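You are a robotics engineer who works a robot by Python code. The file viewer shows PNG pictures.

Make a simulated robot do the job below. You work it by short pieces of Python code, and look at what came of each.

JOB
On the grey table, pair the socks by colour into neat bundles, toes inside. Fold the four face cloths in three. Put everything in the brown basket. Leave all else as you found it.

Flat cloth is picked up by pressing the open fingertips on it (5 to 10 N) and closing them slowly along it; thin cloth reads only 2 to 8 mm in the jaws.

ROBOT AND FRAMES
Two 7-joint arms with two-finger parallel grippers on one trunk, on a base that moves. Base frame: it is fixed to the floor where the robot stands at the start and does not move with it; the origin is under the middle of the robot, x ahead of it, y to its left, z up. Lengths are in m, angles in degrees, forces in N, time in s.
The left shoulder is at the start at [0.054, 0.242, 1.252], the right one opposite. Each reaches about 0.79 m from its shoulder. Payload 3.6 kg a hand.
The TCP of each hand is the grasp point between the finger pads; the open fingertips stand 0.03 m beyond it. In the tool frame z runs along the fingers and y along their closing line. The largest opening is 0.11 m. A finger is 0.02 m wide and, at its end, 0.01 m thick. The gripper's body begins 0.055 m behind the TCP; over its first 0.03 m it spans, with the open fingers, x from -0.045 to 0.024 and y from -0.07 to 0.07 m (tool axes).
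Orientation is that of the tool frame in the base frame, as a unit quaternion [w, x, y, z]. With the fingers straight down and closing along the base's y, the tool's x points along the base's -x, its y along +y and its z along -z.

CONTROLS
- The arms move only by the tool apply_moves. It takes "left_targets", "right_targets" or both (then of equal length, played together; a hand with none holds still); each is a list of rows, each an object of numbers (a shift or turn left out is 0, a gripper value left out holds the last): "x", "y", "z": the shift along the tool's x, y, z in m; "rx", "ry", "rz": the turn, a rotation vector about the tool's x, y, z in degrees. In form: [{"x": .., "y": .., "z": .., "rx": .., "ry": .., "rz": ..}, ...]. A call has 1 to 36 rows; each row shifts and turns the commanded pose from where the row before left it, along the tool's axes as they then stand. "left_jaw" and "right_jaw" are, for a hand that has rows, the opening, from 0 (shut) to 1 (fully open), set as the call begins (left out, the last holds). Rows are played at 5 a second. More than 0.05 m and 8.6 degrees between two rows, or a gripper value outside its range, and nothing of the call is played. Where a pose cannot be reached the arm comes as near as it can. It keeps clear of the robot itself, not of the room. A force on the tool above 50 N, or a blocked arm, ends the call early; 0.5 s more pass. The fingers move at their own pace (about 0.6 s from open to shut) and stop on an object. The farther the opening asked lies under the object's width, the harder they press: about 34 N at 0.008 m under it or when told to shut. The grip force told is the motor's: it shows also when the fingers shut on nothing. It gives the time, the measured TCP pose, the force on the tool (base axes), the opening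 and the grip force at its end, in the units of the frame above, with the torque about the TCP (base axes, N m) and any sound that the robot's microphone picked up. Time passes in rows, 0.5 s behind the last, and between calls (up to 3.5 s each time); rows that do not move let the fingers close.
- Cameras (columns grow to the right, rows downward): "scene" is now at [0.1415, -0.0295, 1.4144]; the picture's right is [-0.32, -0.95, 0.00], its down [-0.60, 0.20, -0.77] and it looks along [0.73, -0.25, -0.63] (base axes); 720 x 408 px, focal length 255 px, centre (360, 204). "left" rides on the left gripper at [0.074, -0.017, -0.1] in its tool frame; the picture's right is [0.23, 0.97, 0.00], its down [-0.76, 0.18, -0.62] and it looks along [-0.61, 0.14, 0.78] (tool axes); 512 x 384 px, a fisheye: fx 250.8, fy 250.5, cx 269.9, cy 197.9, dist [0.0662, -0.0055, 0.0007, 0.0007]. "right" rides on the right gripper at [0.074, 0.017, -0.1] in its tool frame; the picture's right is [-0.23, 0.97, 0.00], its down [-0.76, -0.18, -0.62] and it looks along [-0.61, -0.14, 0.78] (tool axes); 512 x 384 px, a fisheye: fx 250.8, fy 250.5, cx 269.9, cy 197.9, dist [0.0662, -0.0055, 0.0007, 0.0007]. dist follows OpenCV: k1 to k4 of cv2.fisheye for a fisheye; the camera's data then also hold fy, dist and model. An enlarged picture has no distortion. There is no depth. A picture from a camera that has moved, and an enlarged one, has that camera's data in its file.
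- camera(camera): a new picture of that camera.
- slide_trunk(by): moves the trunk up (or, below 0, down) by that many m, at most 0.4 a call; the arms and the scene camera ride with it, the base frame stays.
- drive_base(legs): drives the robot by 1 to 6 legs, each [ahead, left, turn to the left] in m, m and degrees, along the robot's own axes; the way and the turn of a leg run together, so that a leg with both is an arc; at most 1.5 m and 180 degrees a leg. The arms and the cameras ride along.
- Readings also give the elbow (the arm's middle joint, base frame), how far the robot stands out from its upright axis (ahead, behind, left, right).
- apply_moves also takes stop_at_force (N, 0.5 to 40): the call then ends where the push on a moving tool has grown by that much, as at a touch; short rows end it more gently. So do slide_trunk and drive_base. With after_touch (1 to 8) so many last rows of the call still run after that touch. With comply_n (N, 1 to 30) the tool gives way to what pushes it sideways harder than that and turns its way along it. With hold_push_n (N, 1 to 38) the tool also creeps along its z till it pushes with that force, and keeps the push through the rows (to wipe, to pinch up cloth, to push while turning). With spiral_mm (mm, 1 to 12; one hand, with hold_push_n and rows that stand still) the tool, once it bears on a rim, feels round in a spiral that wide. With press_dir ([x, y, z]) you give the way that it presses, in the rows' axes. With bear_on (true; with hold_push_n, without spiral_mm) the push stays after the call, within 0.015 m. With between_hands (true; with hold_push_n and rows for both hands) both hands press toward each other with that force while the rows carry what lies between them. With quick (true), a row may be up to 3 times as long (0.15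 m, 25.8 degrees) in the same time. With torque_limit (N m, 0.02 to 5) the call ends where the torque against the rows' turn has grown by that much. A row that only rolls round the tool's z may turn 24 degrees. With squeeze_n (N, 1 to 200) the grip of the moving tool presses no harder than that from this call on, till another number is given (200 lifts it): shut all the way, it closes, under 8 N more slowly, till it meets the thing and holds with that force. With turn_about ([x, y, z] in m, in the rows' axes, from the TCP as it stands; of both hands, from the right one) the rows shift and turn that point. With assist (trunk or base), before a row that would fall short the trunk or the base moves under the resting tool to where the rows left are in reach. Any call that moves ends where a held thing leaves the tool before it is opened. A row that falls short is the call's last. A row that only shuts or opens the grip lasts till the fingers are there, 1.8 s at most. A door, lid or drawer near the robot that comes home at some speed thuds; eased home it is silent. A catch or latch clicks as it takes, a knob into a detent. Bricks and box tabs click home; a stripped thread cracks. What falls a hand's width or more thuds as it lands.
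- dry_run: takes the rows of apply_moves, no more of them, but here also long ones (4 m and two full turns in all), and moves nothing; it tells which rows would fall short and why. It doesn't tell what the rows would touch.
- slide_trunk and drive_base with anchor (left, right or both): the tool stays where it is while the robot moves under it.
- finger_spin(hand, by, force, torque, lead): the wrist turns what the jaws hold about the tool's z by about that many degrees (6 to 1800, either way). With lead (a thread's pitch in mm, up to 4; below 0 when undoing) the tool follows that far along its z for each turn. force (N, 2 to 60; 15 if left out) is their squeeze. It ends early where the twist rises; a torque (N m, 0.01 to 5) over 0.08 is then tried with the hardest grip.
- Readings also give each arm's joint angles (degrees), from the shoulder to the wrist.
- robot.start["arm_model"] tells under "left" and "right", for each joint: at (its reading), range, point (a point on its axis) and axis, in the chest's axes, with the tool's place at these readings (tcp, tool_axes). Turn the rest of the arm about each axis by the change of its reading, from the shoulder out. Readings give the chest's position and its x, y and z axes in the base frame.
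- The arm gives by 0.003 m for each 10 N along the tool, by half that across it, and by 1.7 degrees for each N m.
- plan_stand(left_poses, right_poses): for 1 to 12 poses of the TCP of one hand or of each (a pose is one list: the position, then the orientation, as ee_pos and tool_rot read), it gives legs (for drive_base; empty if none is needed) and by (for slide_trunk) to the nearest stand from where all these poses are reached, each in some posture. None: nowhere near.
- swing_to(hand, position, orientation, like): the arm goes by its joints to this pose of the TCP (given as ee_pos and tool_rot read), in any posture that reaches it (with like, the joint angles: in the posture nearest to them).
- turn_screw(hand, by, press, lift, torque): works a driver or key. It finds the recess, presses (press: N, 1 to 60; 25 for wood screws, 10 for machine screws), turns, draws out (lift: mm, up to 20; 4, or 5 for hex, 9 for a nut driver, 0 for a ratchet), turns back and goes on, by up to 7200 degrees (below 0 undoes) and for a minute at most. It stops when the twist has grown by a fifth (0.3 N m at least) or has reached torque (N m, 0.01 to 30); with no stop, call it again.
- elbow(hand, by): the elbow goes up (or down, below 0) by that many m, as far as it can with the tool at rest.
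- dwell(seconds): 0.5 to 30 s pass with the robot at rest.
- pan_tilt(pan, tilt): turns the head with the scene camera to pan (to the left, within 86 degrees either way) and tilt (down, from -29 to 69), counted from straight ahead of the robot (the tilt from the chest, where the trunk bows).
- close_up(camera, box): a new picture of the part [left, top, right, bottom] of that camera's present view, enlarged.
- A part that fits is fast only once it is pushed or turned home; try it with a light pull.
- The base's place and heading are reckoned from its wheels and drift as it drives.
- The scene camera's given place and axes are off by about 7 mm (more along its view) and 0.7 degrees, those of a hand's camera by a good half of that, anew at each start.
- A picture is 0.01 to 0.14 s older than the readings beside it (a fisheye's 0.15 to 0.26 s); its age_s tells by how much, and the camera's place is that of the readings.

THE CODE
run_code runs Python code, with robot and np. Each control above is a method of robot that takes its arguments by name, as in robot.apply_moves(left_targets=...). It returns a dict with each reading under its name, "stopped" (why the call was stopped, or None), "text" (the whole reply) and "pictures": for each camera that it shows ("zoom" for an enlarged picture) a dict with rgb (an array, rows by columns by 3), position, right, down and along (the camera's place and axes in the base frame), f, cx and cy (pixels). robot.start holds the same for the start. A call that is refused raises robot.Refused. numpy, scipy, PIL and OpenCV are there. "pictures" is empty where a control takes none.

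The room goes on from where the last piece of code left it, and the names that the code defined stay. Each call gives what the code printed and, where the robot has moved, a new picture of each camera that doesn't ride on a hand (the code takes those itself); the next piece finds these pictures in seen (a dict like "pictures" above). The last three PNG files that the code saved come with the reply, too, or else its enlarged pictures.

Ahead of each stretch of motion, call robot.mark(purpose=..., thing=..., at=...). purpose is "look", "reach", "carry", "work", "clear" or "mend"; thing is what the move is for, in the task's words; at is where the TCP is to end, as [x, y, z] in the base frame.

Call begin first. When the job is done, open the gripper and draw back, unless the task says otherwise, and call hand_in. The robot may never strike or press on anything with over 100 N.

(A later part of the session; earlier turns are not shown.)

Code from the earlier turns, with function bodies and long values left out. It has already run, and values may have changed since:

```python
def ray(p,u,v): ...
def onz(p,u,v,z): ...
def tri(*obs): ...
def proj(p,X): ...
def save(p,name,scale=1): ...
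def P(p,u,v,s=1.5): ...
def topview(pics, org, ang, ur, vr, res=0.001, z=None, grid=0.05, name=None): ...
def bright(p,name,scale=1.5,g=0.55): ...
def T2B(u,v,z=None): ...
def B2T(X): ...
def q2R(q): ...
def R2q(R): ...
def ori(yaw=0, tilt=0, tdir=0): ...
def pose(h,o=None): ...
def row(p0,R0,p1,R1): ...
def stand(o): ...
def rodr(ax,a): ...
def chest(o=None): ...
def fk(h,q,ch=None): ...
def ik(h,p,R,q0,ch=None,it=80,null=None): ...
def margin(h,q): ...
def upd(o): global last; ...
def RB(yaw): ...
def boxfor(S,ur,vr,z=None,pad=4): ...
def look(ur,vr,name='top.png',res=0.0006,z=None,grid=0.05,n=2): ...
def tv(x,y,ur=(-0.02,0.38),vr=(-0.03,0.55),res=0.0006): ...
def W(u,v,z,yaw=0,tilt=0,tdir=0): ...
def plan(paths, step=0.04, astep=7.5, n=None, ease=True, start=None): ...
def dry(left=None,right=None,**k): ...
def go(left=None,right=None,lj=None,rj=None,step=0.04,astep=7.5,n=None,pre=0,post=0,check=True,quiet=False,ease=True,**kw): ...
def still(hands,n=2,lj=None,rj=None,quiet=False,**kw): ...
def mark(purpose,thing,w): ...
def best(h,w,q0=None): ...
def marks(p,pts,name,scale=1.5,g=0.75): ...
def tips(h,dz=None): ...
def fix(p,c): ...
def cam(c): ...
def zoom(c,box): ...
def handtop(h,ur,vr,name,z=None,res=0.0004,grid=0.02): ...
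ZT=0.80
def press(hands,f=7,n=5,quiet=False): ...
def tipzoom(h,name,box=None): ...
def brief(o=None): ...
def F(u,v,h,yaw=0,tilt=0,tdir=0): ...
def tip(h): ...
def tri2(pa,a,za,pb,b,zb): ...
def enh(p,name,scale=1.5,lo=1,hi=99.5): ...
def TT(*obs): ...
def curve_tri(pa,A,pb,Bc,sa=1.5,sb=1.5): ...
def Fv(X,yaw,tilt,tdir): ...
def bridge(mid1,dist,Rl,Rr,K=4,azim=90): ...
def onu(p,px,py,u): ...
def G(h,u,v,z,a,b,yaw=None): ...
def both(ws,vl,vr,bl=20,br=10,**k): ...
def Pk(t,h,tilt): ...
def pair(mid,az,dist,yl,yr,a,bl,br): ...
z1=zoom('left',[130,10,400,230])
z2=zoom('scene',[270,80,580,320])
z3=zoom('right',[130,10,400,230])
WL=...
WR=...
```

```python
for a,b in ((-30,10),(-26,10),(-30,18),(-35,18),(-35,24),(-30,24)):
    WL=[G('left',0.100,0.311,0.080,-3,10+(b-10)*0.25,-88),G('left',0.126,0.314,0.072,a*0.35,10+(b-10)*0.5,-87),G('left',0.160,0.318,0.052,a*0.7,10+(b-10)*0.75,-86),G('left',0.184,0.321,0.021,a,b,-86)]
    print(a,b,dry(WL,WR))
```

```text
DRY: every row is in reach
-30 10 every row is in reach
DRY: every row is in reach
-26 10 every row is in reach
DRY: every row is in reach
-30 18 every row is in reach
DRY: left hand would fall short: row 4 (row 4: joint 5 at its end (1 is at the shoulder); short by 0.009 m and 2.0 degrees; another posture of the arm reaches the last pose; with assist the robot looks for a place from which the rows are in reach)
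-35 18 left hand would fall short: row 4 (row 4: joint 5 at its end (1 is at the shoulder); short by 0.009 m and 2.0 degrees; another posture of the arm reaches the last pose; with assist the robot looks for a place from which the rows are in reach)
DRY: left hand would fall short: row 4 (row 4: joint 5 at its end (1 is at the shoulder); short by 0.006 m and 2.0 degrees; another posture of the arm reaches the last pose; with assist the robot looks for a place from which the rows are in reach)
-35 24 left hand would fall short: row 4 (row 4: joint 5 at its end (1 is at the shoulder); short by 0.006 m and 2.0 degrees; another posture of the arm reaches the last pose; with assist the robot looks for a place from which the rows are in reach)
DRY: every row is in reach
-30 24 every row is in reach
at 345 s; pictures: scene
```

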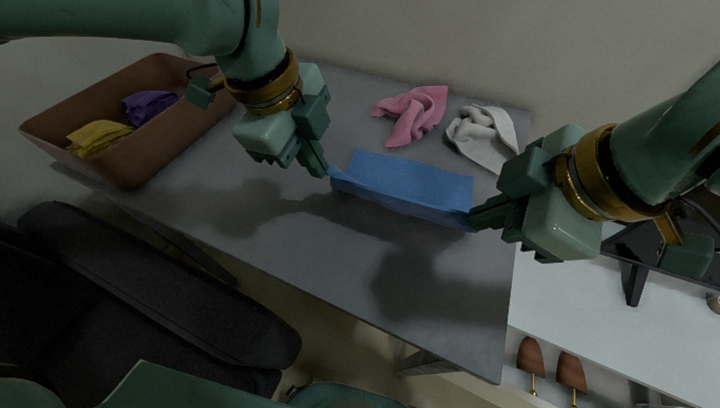

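```python
WL=[G('left',0.100,0.311,0.080,-3,10,-88),G('left',0.126,0.314,0.072,-11,10,-87),G('left',0.160,0.318,0.052,-22,10,-86),G('left',0.184,0.321,0.023,-30,10,-86)]
mark('work','blue face cloth',WL[-1])
o=go(left=WL,right=WR,step=0.02)
z1=zoom('left',[130,30,400,250]); z2=zoom('scene',[270,80,580,320]); z3=zoom('right',[130,30,400,250])
for z,n in ((z1,'a.png'),(z2,'b.png'),(z3,'c.png')): enh(z,n)
```

```text
left T [0.1984 0.3262 0.8481] w 0.0024 gf 34.2 F [0.1, 0.7, -1.6] q [ 113   25 -107   79  163 -116   -8] el [0.06 0.52 1.07]
right T [0.2095 0.1004 0.8473] w 0.0027 gf 33.8 F [-0.6, 0.7, -0.2] q [103  34 -90  97 144 -98   7] el [ 0.18 -0.21  1.03]
t 347.5 stopped None
at 348 s; pictures: scene, a.png, b.png, c.png
```

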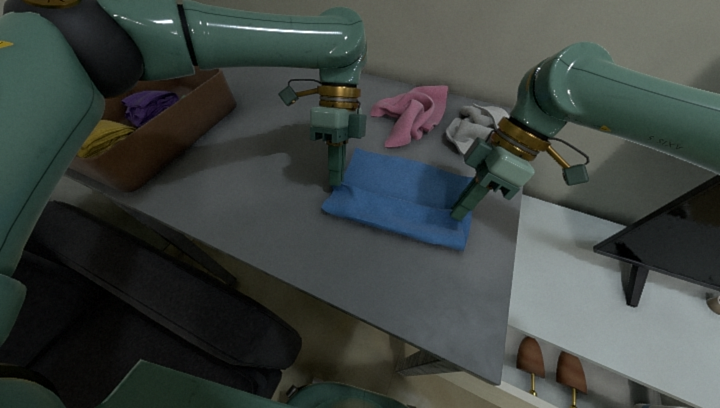

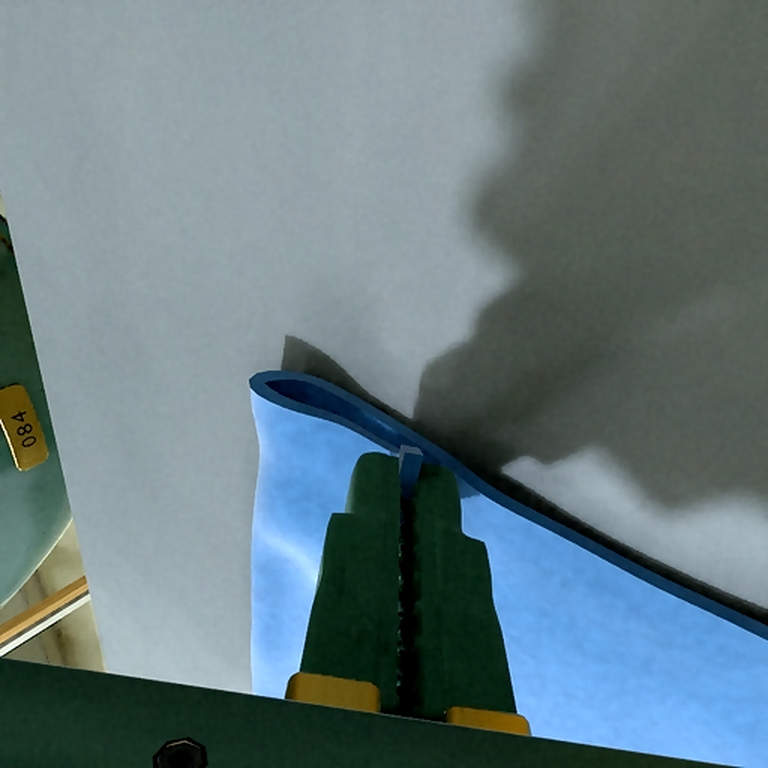

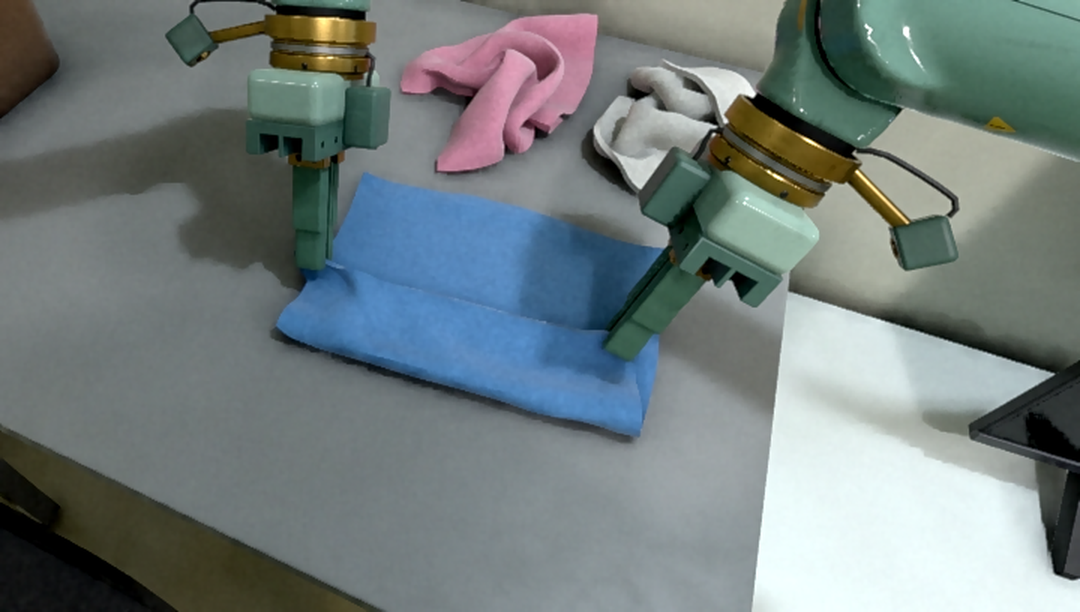

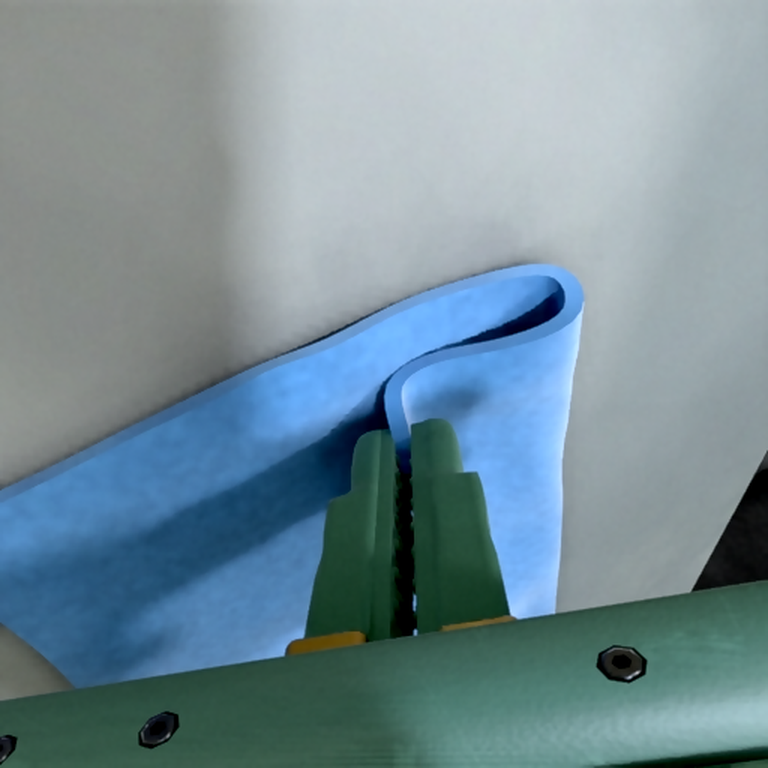

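```python
pics,raw=look((0.08,0.38),(0.03,0.40),n=2,res=0.0004,grid=0.02)
print(TT(P(z2,277,326),P(z1,252,382)),TT(P(z2,641,432),P(z3,582,298)))
```

```text
(array([0.1273, 0.3222, 0.0165]), [0.0006, 0.0006]) (array([0.1501, 0.0799, 0.0197]), [0.0008, 0.0008])
at 348 s; pictures: top.png
```

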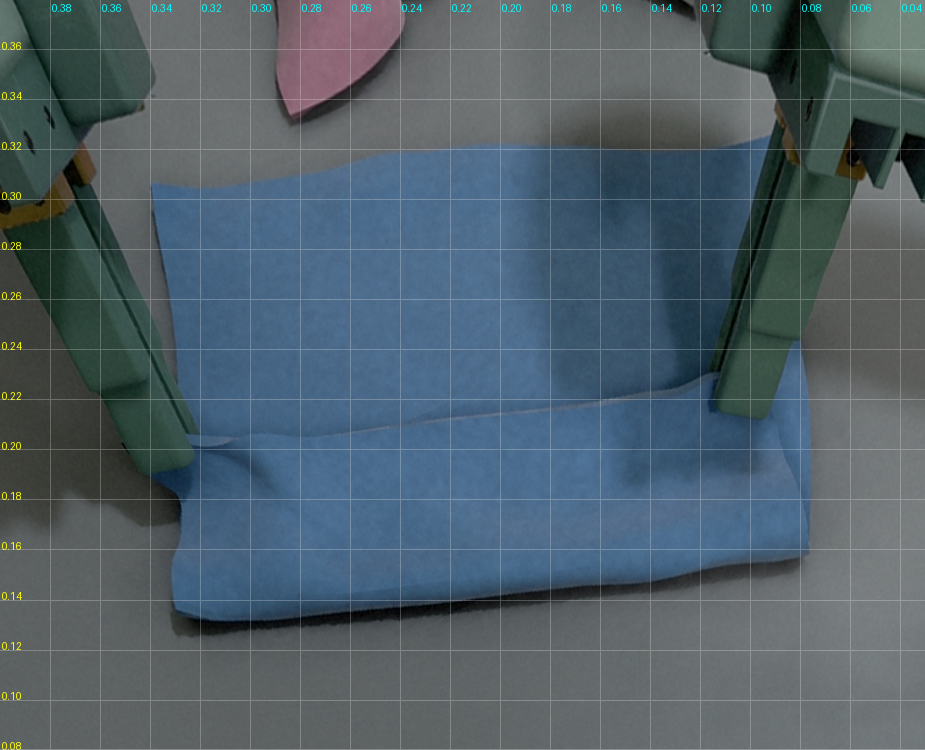

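```python
wl=G('left',0.186,0.317,0.023,-30,10,-86); wr=G('right',0.200,0.103,0.021,-25,15,94)
o=go(left=[wl],right=[wr],n=1,quiet=True)
mark('clear','blue face cloth',G('left',0.215,0.318,0.052,-20,6,-86))
still(['left','right'],n=2,lj=0.03,rj=0.03,quiet=True)
WL=[G('left',0.212,0.318,0.050,-22,7,-86),G('left',0.255,0.319,0.058,-10,3,-86),G('left',0.289,0.320,0.036,0,0,-86)]
WR=[G('right',0.226,0.103,0.050,-19,11,94),G('right',0.27,0.104,0.058,-9,5,94),G('right',0.305,0.106,0.036,0,0,94)]
mark('reach','blue face cloth',G('left',0.291,0.320,0.003,0,0,-86))
o=go(left=WL,right=WR,step=0.025)
z1=zoom('left',[130,30,400,250]); z2=zoom('scene',[270,80,580,320]); z3=zoom('right',[130,30,400,250])
for z,n in ((z1,'a.png'),(z2,'b.png'),(z3,'c.png')): enh(z,n)
```

```text
left T [0.2894 0.3201 0.8654] w 0.0306 gf 0.0 F [-0.1, 0.0, 0.1] q [ 115   22 -100   80  130 -102   -9] el [0.07 0.5  1.08]
right T [0.3059 0.1061 0.8663] w 0.0296 gf 0.0 F [-0.9, 0.2, 0.2] q [ 112   24  -95   87  128 -105   12] el [ 0.19 -0.16  1.07]
t 350.9 stopped None
at 351 s; pictures: scene, a.png, b.png, c.png
```

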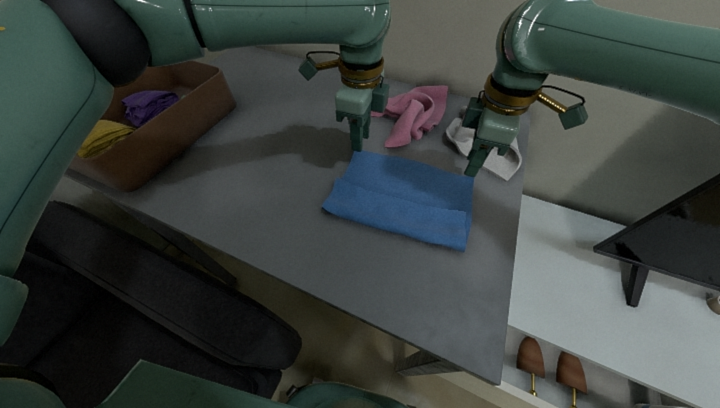

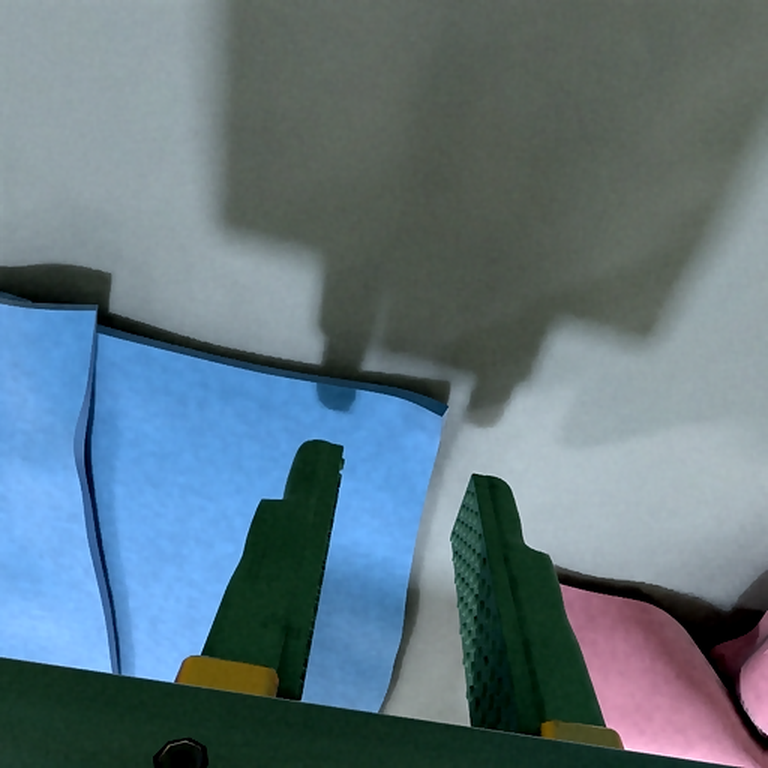

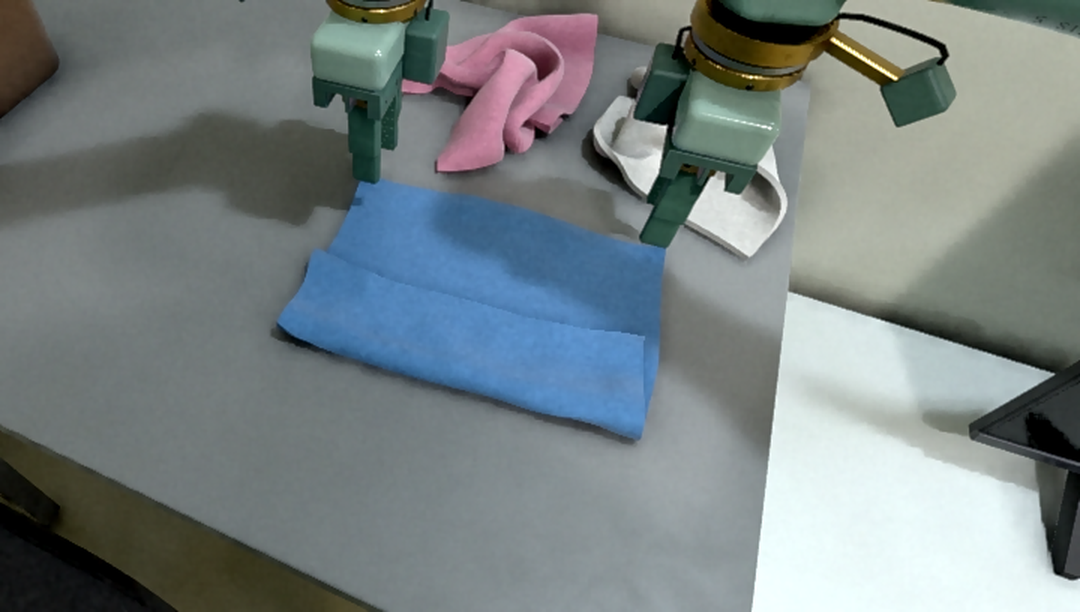

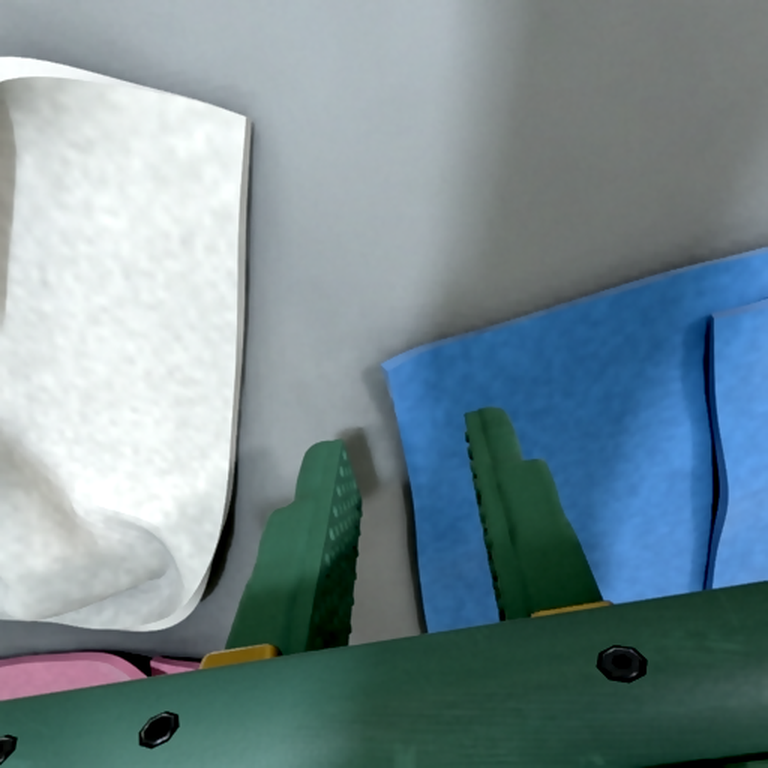

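```python
for zz in (0.003,0.007):
    print('L',B2T(onz(z1,446/1.5,409/1.5,ZT+zz)),B2T(onz(z1,420/1.5,520/1.5,ZT+zz)),'flap',B2T(onz(z1,98/1.5,307/1.5,ZT+zz+0.006)))
    print('R',B2T(onz(z3,384/1.5,365/1.5,ZT+zz)),B2T(onz(z3,410/1.5,490/1.5,ZT+zz)),'flap',B2T(onz(z3,712/1.5,316/1.5,ZT+zz+0.006)))
_=handtop('left',(0.18,0.35),(0.24,0.38),'a.png'); _=handtop('right',(0.19,0.37),(0.04,0.18),'b.png')
pics,raw=look((0.08,0.38),(0.03,0.40),n=2,res=0.0004,grid=0.02)
```

```text
L [0.2987 0.3326 0.803 ] [0.3038 0.2924 0.803 ] flap [0.2026 0.3347 0.809 ]
R [0.3123 0.0909 0.803 ] [0.3112 0.1342 0.803 ] flap [0.2234 0.0899 0.809 ]
L [0.2979 0.3342 0.807 ] [0.3029 0.295  0.807 ] flap [0.2042 0.3362 0.813 ]
R [0.3119 0.0895 0.807 ] [0.3109 0.1317 0.807 ] flap [0.2253 0.0885 0.813 ]
at 351 s; pictures: a.png, b.png, top.png
```

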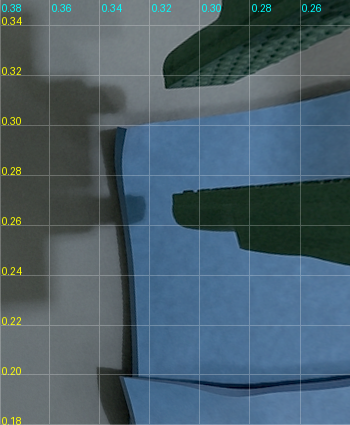

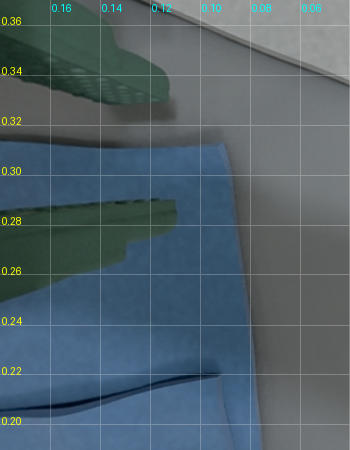

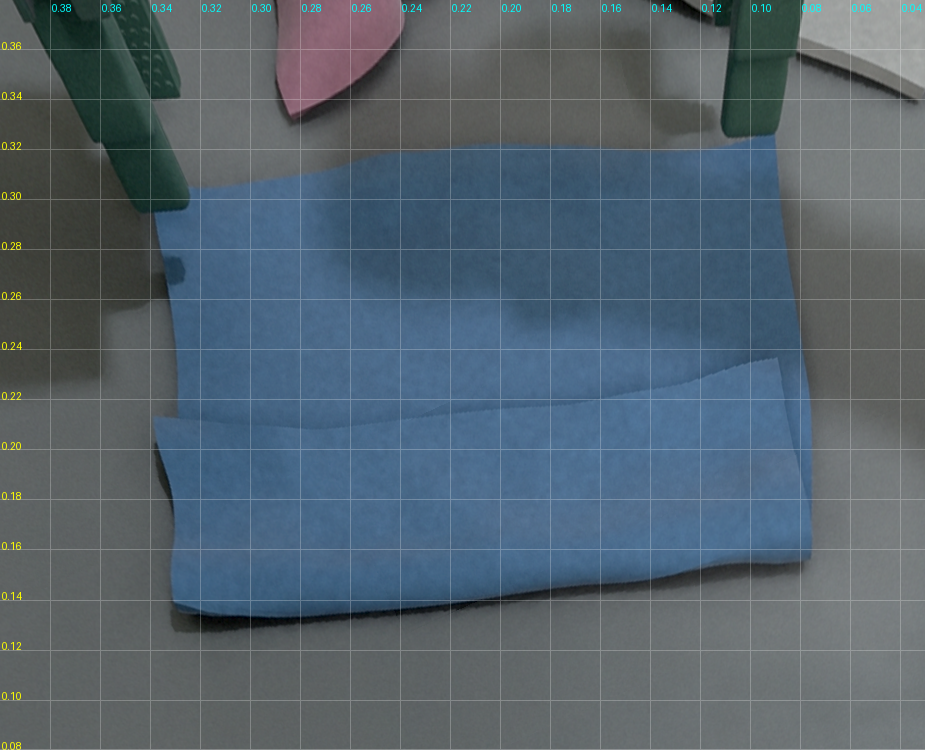

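```python
o=go(left=[G('left',0.290,0.317,0.013,0,0,-86)],right=[G('right',0.302,0.106,0.012,0,0,93)],step=0.015,quiet=True)
press(['left','right'],7,n=4)
still(['left','right'],n=4,lj=0,rj=0,hold_push_n=7,squeeze_n=30)
z1=zoom('left',[170,70,370,250]); z3=zoom('right',[170,70,370,250])
enh(z1,'a.png'); enh(z3,'c.png')
```

```text
left T [0.2899 0.3166 0.8357] w 0.0303 gf 0.1 F [1.2, 0.6, 6.5] q [ 112   22 -102   79  126  -97  -11] el [0.07 0.5  1.07]
right T [0.3008 0.1056 0.8335] w 0.0296 gf 0.1 F [-1.3, -0.1, 5.0] q [ 108   24  -96   87  123 -102   12] el [ 0.19 -0.16  1.05]
t 353.1 stopped None
left T [0.2889 0.3163 0.8383] w 0.0034 gf 34.0 F [-1.5, 0.6, 7.8] q [ 112   22 -102   80  126  -97  -11] el [0.07 0.5  1.07]
right T [0.2999 0.1059 0.8347] w 0.0024 gf 34.1 F [-0.7, 1.7, 7.1] q [ 108   24  -96   87  123 -102   12] el [ 0.19 -0.16  1.05]
t 354.9 stopped None
at 355 s; pictures: scene, a.png, c.png
```

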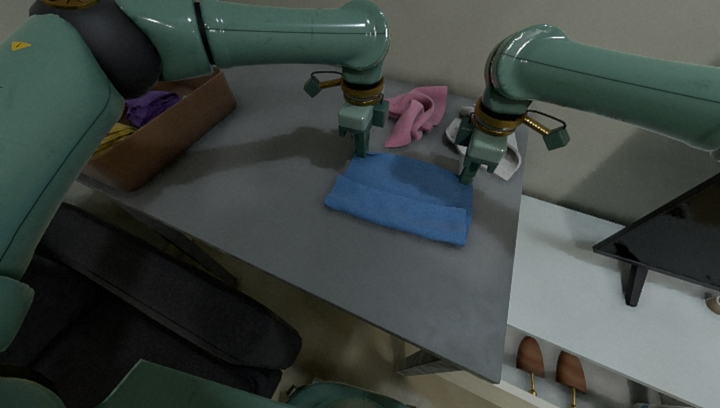

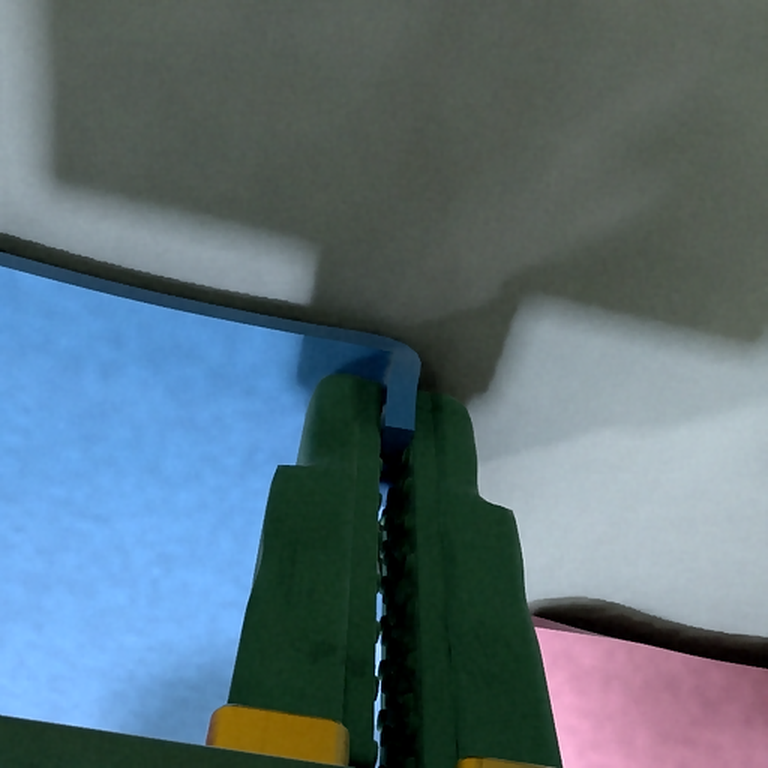

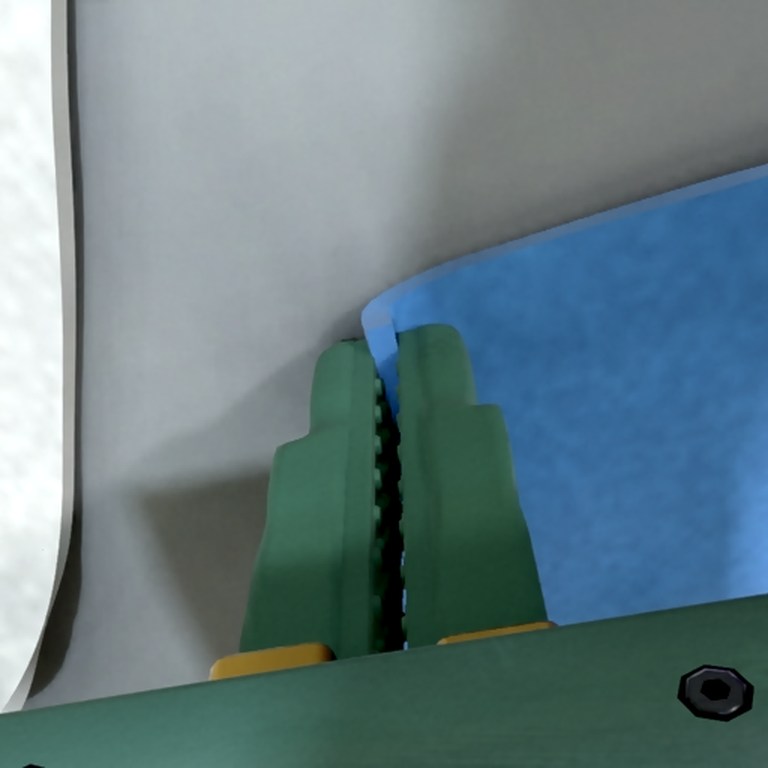

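```python
pics,raw=look((0.08,0.38),(0.03,0.40),n=2,res=0.0004,grid=0.02,z=ZT+0.01)
```

```text
at 355 s; pictures: top.png
```

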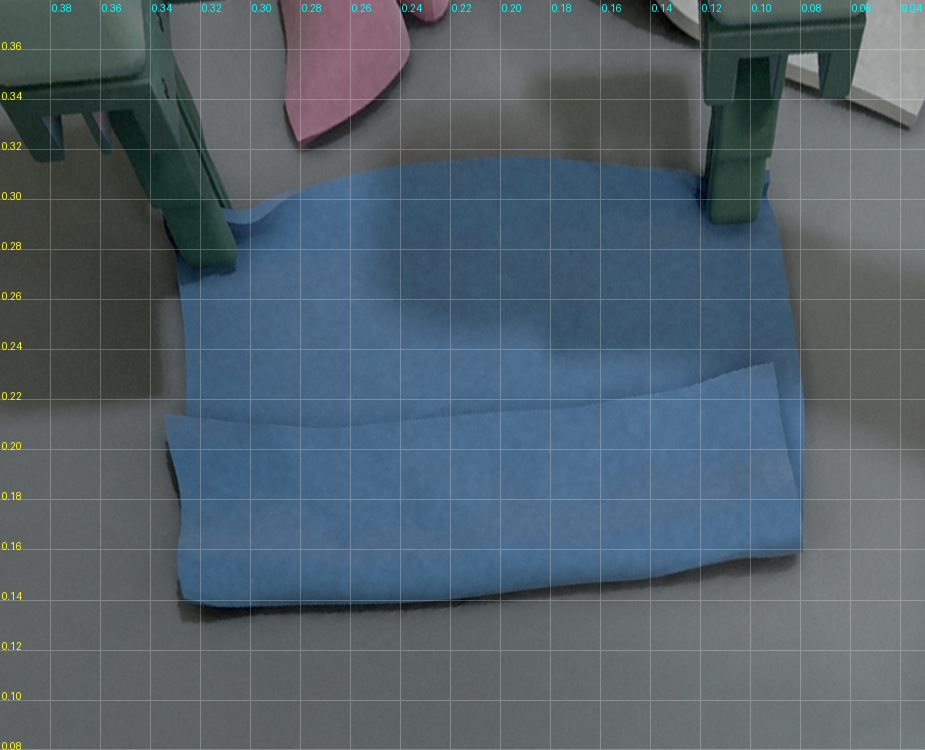

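```python
def arc2(l0,l1,r0,r1,yl,yr):
    fr=[(0.10,0.036,0),(0.35,0.064,5),(0.60,0.068,11),(0.84,0.052,17),(1.0,0.023,22)]
    l0,l1,r0,r1=map(np.array,(l0,l1,r0,r1))
    WL=[G('left',*(l0+(l1-l0)*f),h,a,0,yl) for f,h,a in fr]
    WR=[G('right',*(r0+(r1-r0)*f),h,a,0,yr) for f,h,a in fr]
    return WL,WR
WL,WR=arc2((0.289,0.3163),(0.153,0.309),(0.300,0.106),(0.168,0.098),-86,93)
mark('work','blue face cloth',WL[-1])
o=go(left=WL,right=WR,step=0.02)
z1=zoom('left',[130,30,400,250]); z2=zoom('scene',[270,80,580,320]); z3=zoom('right',[130,30,400,250])
for z,n in ((z1,'a.png'),(z2,'b.png'),(z3,'c.png')): enh(z,n)
```

```text
left T [0.1426 0.3083 0.8476] w 0.0027 gf 34.0 F [-0.1, -0.9, 1.8] q [ 118   40 -107  135   94  -91   29] el [0.01 0.58 1.09]
right T [0.1572 0.0984 0.848 ] w 0.0024 gf 33.6 F [-0.6, 0.8, 0.2] q [ 120   24 -107  132  104 -102   60] el [ 0.19 -0.16  1.11]
t 357.7 stopped None
at 358 s; pictures: scene, a.png, b.png, c.png
```

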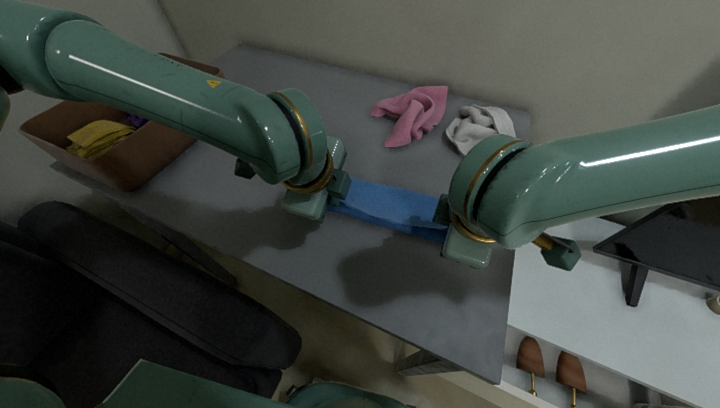

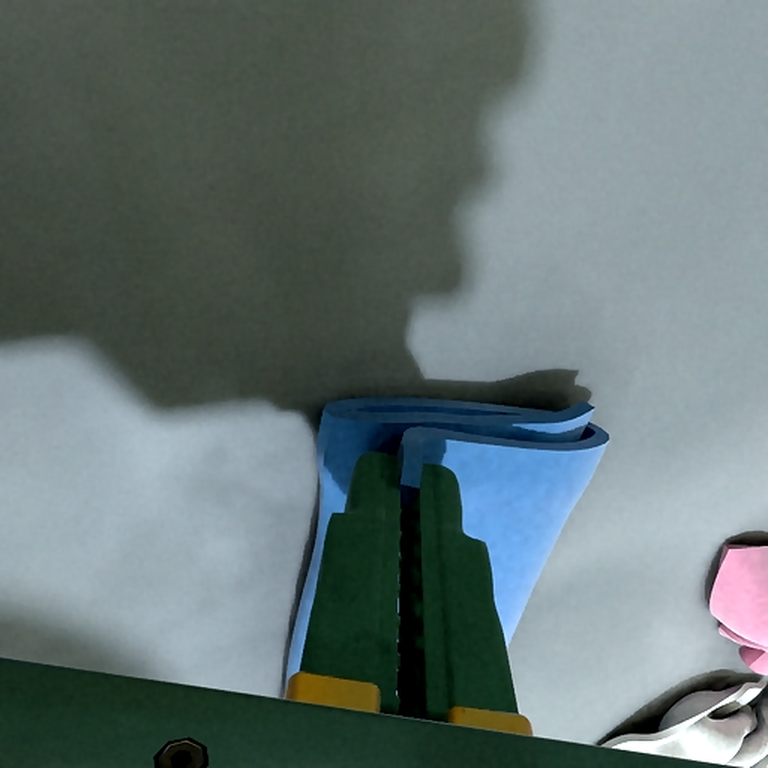

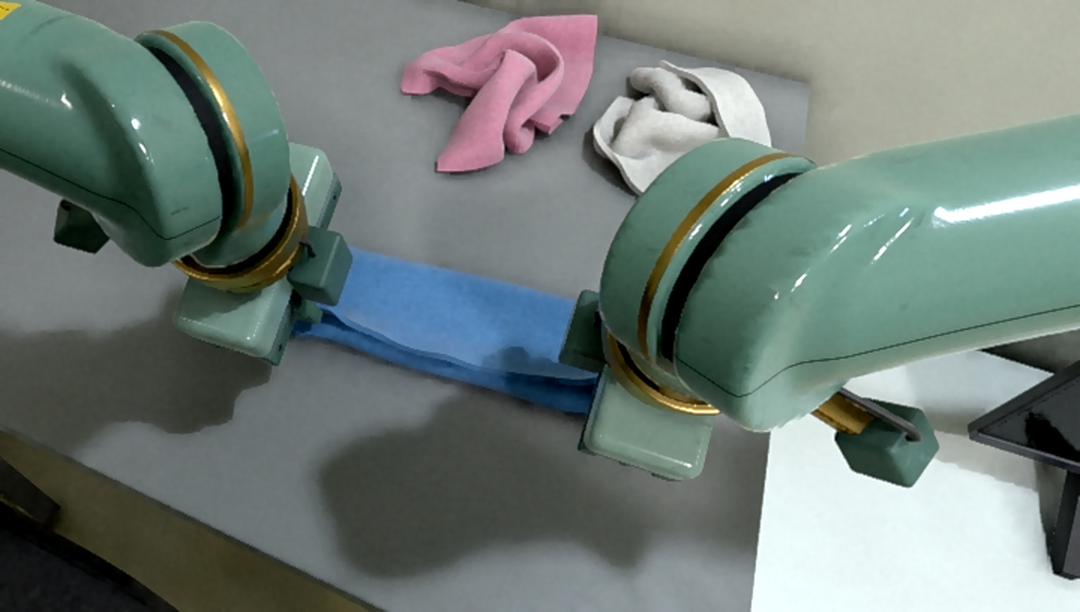

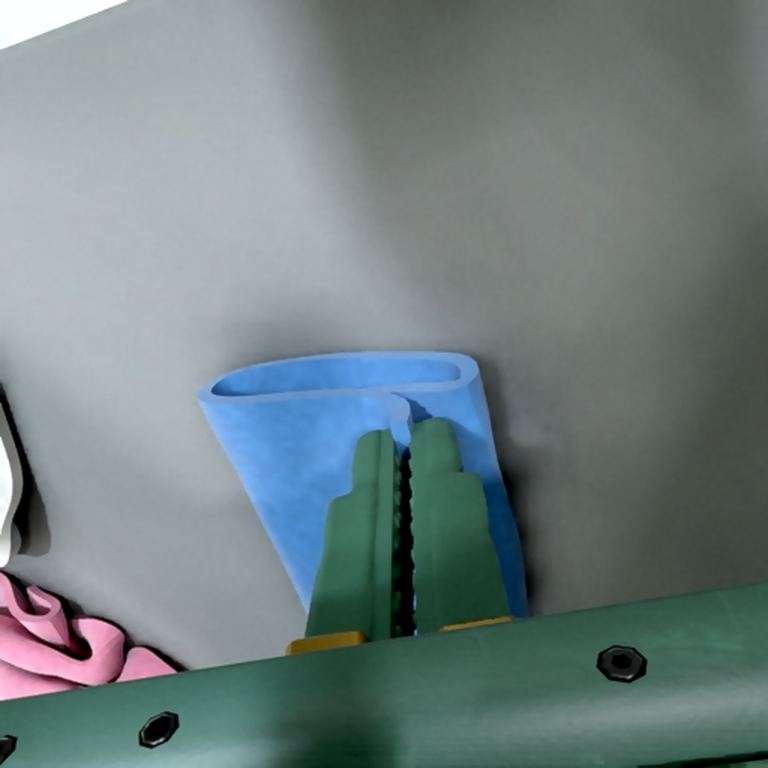

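```python
o=go(left=[G('left',0.149,0.309,0.022,22,0,-86)],right=[G('right',0.163,0.098,0.022,22,0,93)],n=1,quiet=True)
mark('clear','blue face cloth',G('left',0.135,0.306,0.05,18,0,-86))
still(['left','right'],n=2,lj=0.028,rj=0.028,quiet=True)
o=go(left=[G('left',0.134,0.307,0.050,18,0,-86)],right=[G('right',0.148,0.094,0.052,20,0,93)],step=0.02,quiet=True)
mark('reach','blue face cloth',G('left',0.176,0.291,0.003,0,0,-86))
o=go(left=[G('left',0.155,0.298,0.062,9,0,-86),G('left',0.175,0.291,0.042,0,0,-86)],right=[G('right',0.14,0.05,0.10,20,8,80),G('right',0.15,0.01,0.13,20,15,65)],lj=0.106,step=0.03)
_=handtop('left',(0.10,0.26),(0.20,0.36),'a.png',z=ZT+0.008)
z1=zoom('left',[100,30,440,290]); enh(z1,'b.png')
pics,raw=look((0.08,0.38),(0.03,0.40),n=2,res=0.0004,grid=0.02,z=ZT+0.01)
```

```text
Traceback (most recent call last):
  File "code111", line 6, in <module>
    o=go(left=[G('left',0.155,0.298,0.062,9,0,-86),G('left',0.175,0.291,0.042,0,0,-86)],right=[G('right',0.14,0.05,0.10,20,8,80),G('right',0.15,0.01,0.13,20,15,65)],lj=0.106,step=0.03)
  File "code17", line 44, in go
    if 'every row is in reach' not in o['text']: raise RuntimeError(o['text'])
                                                 ^^^^^^^^^^^^^^^^^^^^^^^^^^^^^
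RuntimeError: right hand would fall short: row 3, 4, 5 (row 3: joint 4 at its end (1 is at the shoulder); short by 0.013 m and 3.0 degrees; the last pose is in reach with the trunk moved by -0.1 m; with assist the robot looks for a place from which the rows are in reach)
at 360 s; pictures: scene
```

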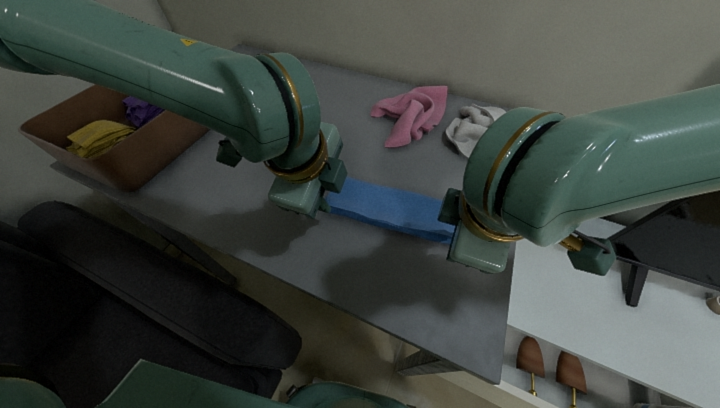

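```python
o=go(left=[G('left',0.155,0.298,0.062,9,0,-86),G('left',0.175,0.291,0.042,0,0,-86)],right=[G('right',0.19,0.07,0.095,16,6,80),G('right',0.26,0.04,0.125,12,12,62)],lj=0.106,step=0.03)
_=handtop('left',(0.10,0.26),(0.20,0.36),'a.png',z=ZT+0.008)
z1=zoom('left',[100,30,440,290]); enh(z1,'b.png')
pics,raw=look((0.08,0.38),(0.03,0.40),n=2,res=0.0004,grid=0.02,z=ZT+0.01)
```

```text
left T [0.1748 0.291  0.8721] w 0.1057 gf 0.1 F [0.3, -0.2, 0.1] q [ 121   31 -104  111  128  -95   10] el [0.04 0.54 1.11]
right T [0.2546 0.0335 0.9537] w 0.0286 gf 0.0 F [-0.9, 0.7, 0.0] q [125  48 -95 118 123 -94  47] el [ 0.14 -0.28  1.12]
t 361.9 stopped None
at 362 s; pictures: scene, a.png, b.png, top.png
```

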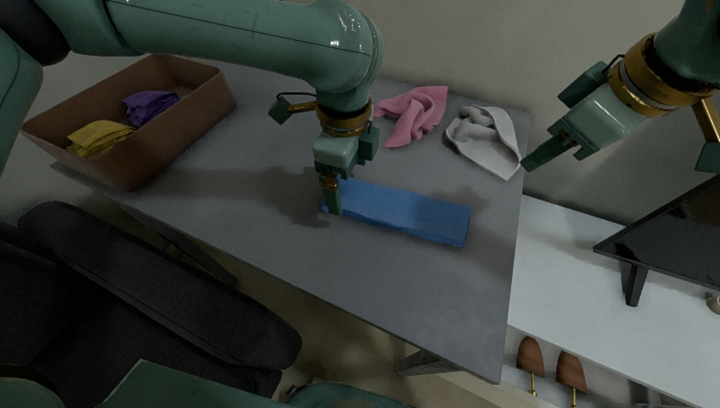

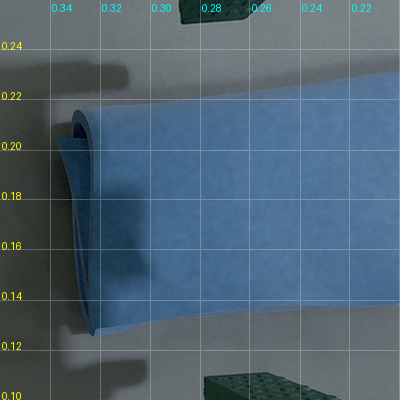

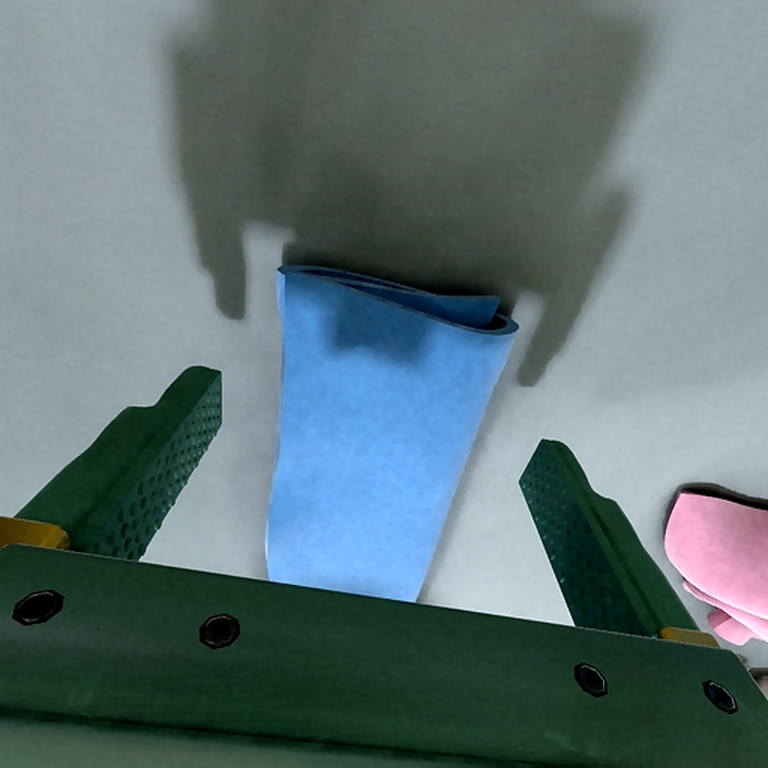

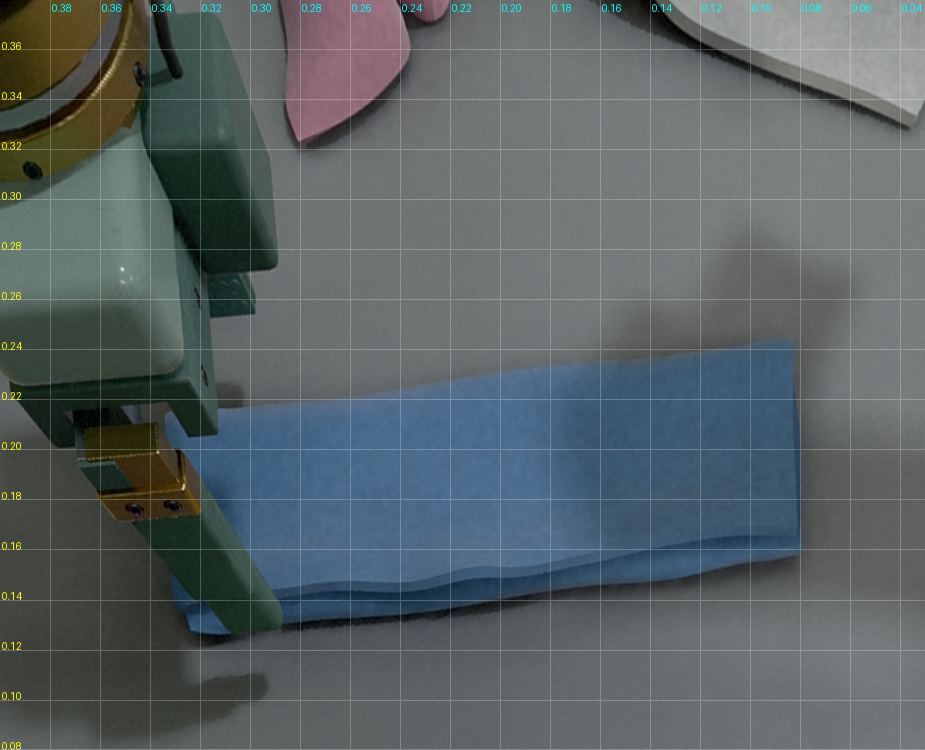

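```python
o=go(left=[G('left',0.175,0.291,0.003,0,0,-86)],step=0.015,post=1)
still(['left'],n=5,lj=0.022,squeeze_n=7)
z1=zoom('left',[150,60,400,270]); enh(z1,'b.png')
z2=zoom('scene',[270,120,500,280]); enh(z2,'a.png')
```

```text
left T [0.1756 0.291  0.833 ] w 0.1057 gf 0.0 F [-0.2, -0.4, 0.1] q [ 116   30 -105  111  121  -92   10] el [0.04 0.54 1.08]
right T [0.2545 0.0338 0.9536] w 0.0286 gf 0.1 F [-1.0, 0.7, -0.3] q [125  48 -95 118 123 -94  47] el [ 0.14 -0.28  1.12]
t 363.0 stopped None
left T [0.1754 0.2909 0.8335] w 0.0228 gf 3.3 F [0.2, -0.4, 0.7] q [ 116   30 -105  111  121  -93   10] el [0.04 0.54 1.09]
right T [0.2545 0.0337 0.9535] w 0.0286 gf 0.1 F [-1.0, 0.6, 0.2] q [125  48 -95 118 123 -94  47] el [ 0.14 -0.28  1.12]
t 368.9 stopped None
at 369 s; pictures: scene, b.png, a.png
```

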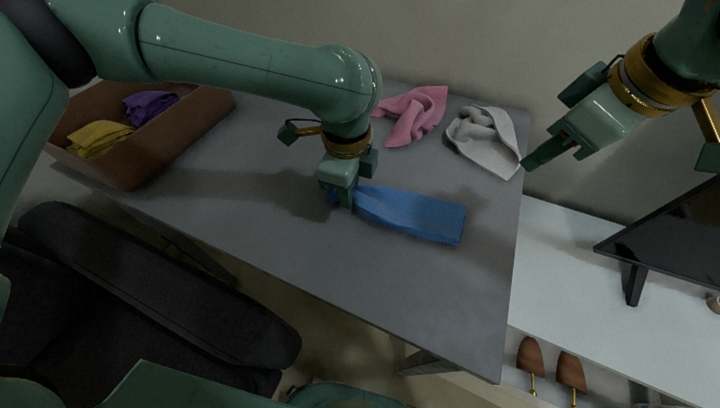

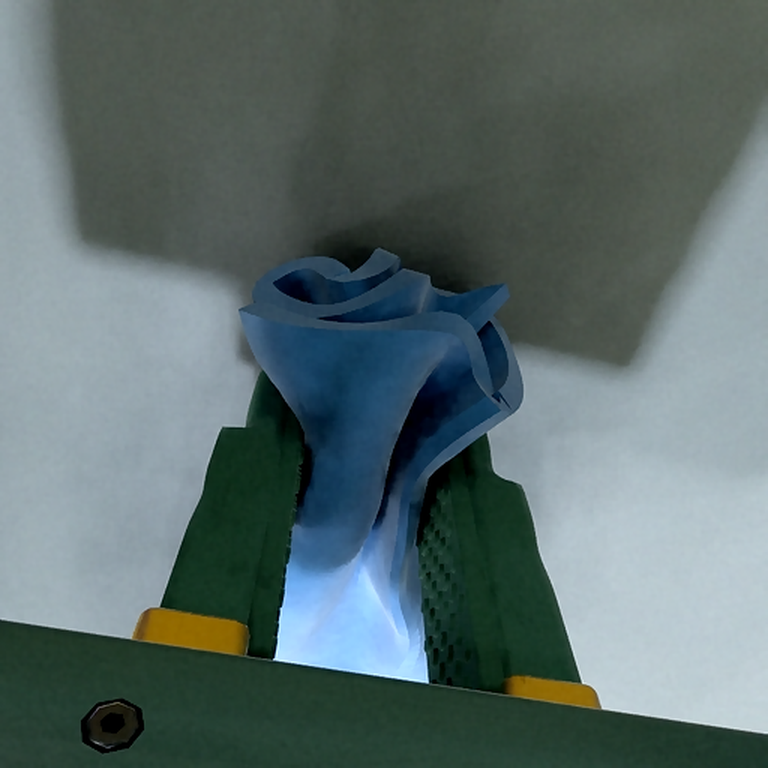

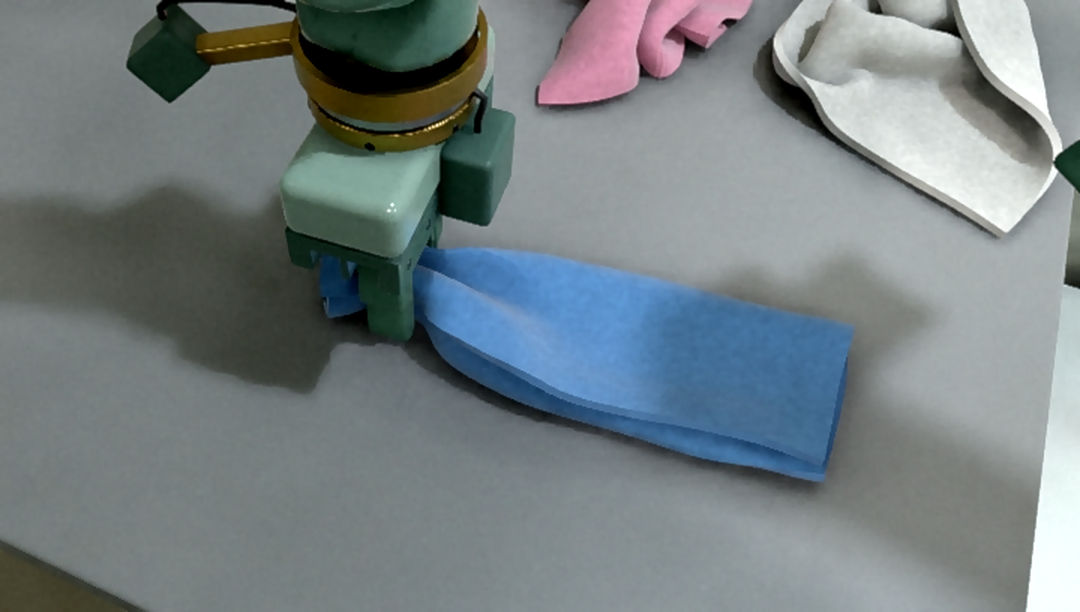

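```python
mark('carry','blue face cloth',F(0.068,0.734,0.03,0,0,0))
W=[G('left',0.177,0.283,0.05,0,0,-86),G('left',0.183,0.25,0.15,6,0,-86),F(0.188,0.27,0.245,-80,16,0),F(0.19,0.46,0.295,-48,22,18),F(0.196,0.56,0.30,-28,22,27)]
o=go(left=W,step=0.035)
z2=zoom('scene',[60,0,380,220]); enh(z2,'a.png')
z1=cam('left'); enh(z1,'b.png')
```

```text
left T [0.1843 0.5559 1.1276] w 0.0221 gf 1.3 F [0.0, -0.8, 0.4] q [ 154   58 -104   96  142 -124   39] el [-0.12  0.63  1.18]
right T [0.2543 0.0338 0.9536] w 0.0286 gf 0.0 F [-1.3, 0.1, 0.1] q [125  48 -95 118 123 -94  47] el [ 0.14 -0.28  1.12]
t 372.8 stopped None
at 373 s; pictures: scene, a.png, b.png
```

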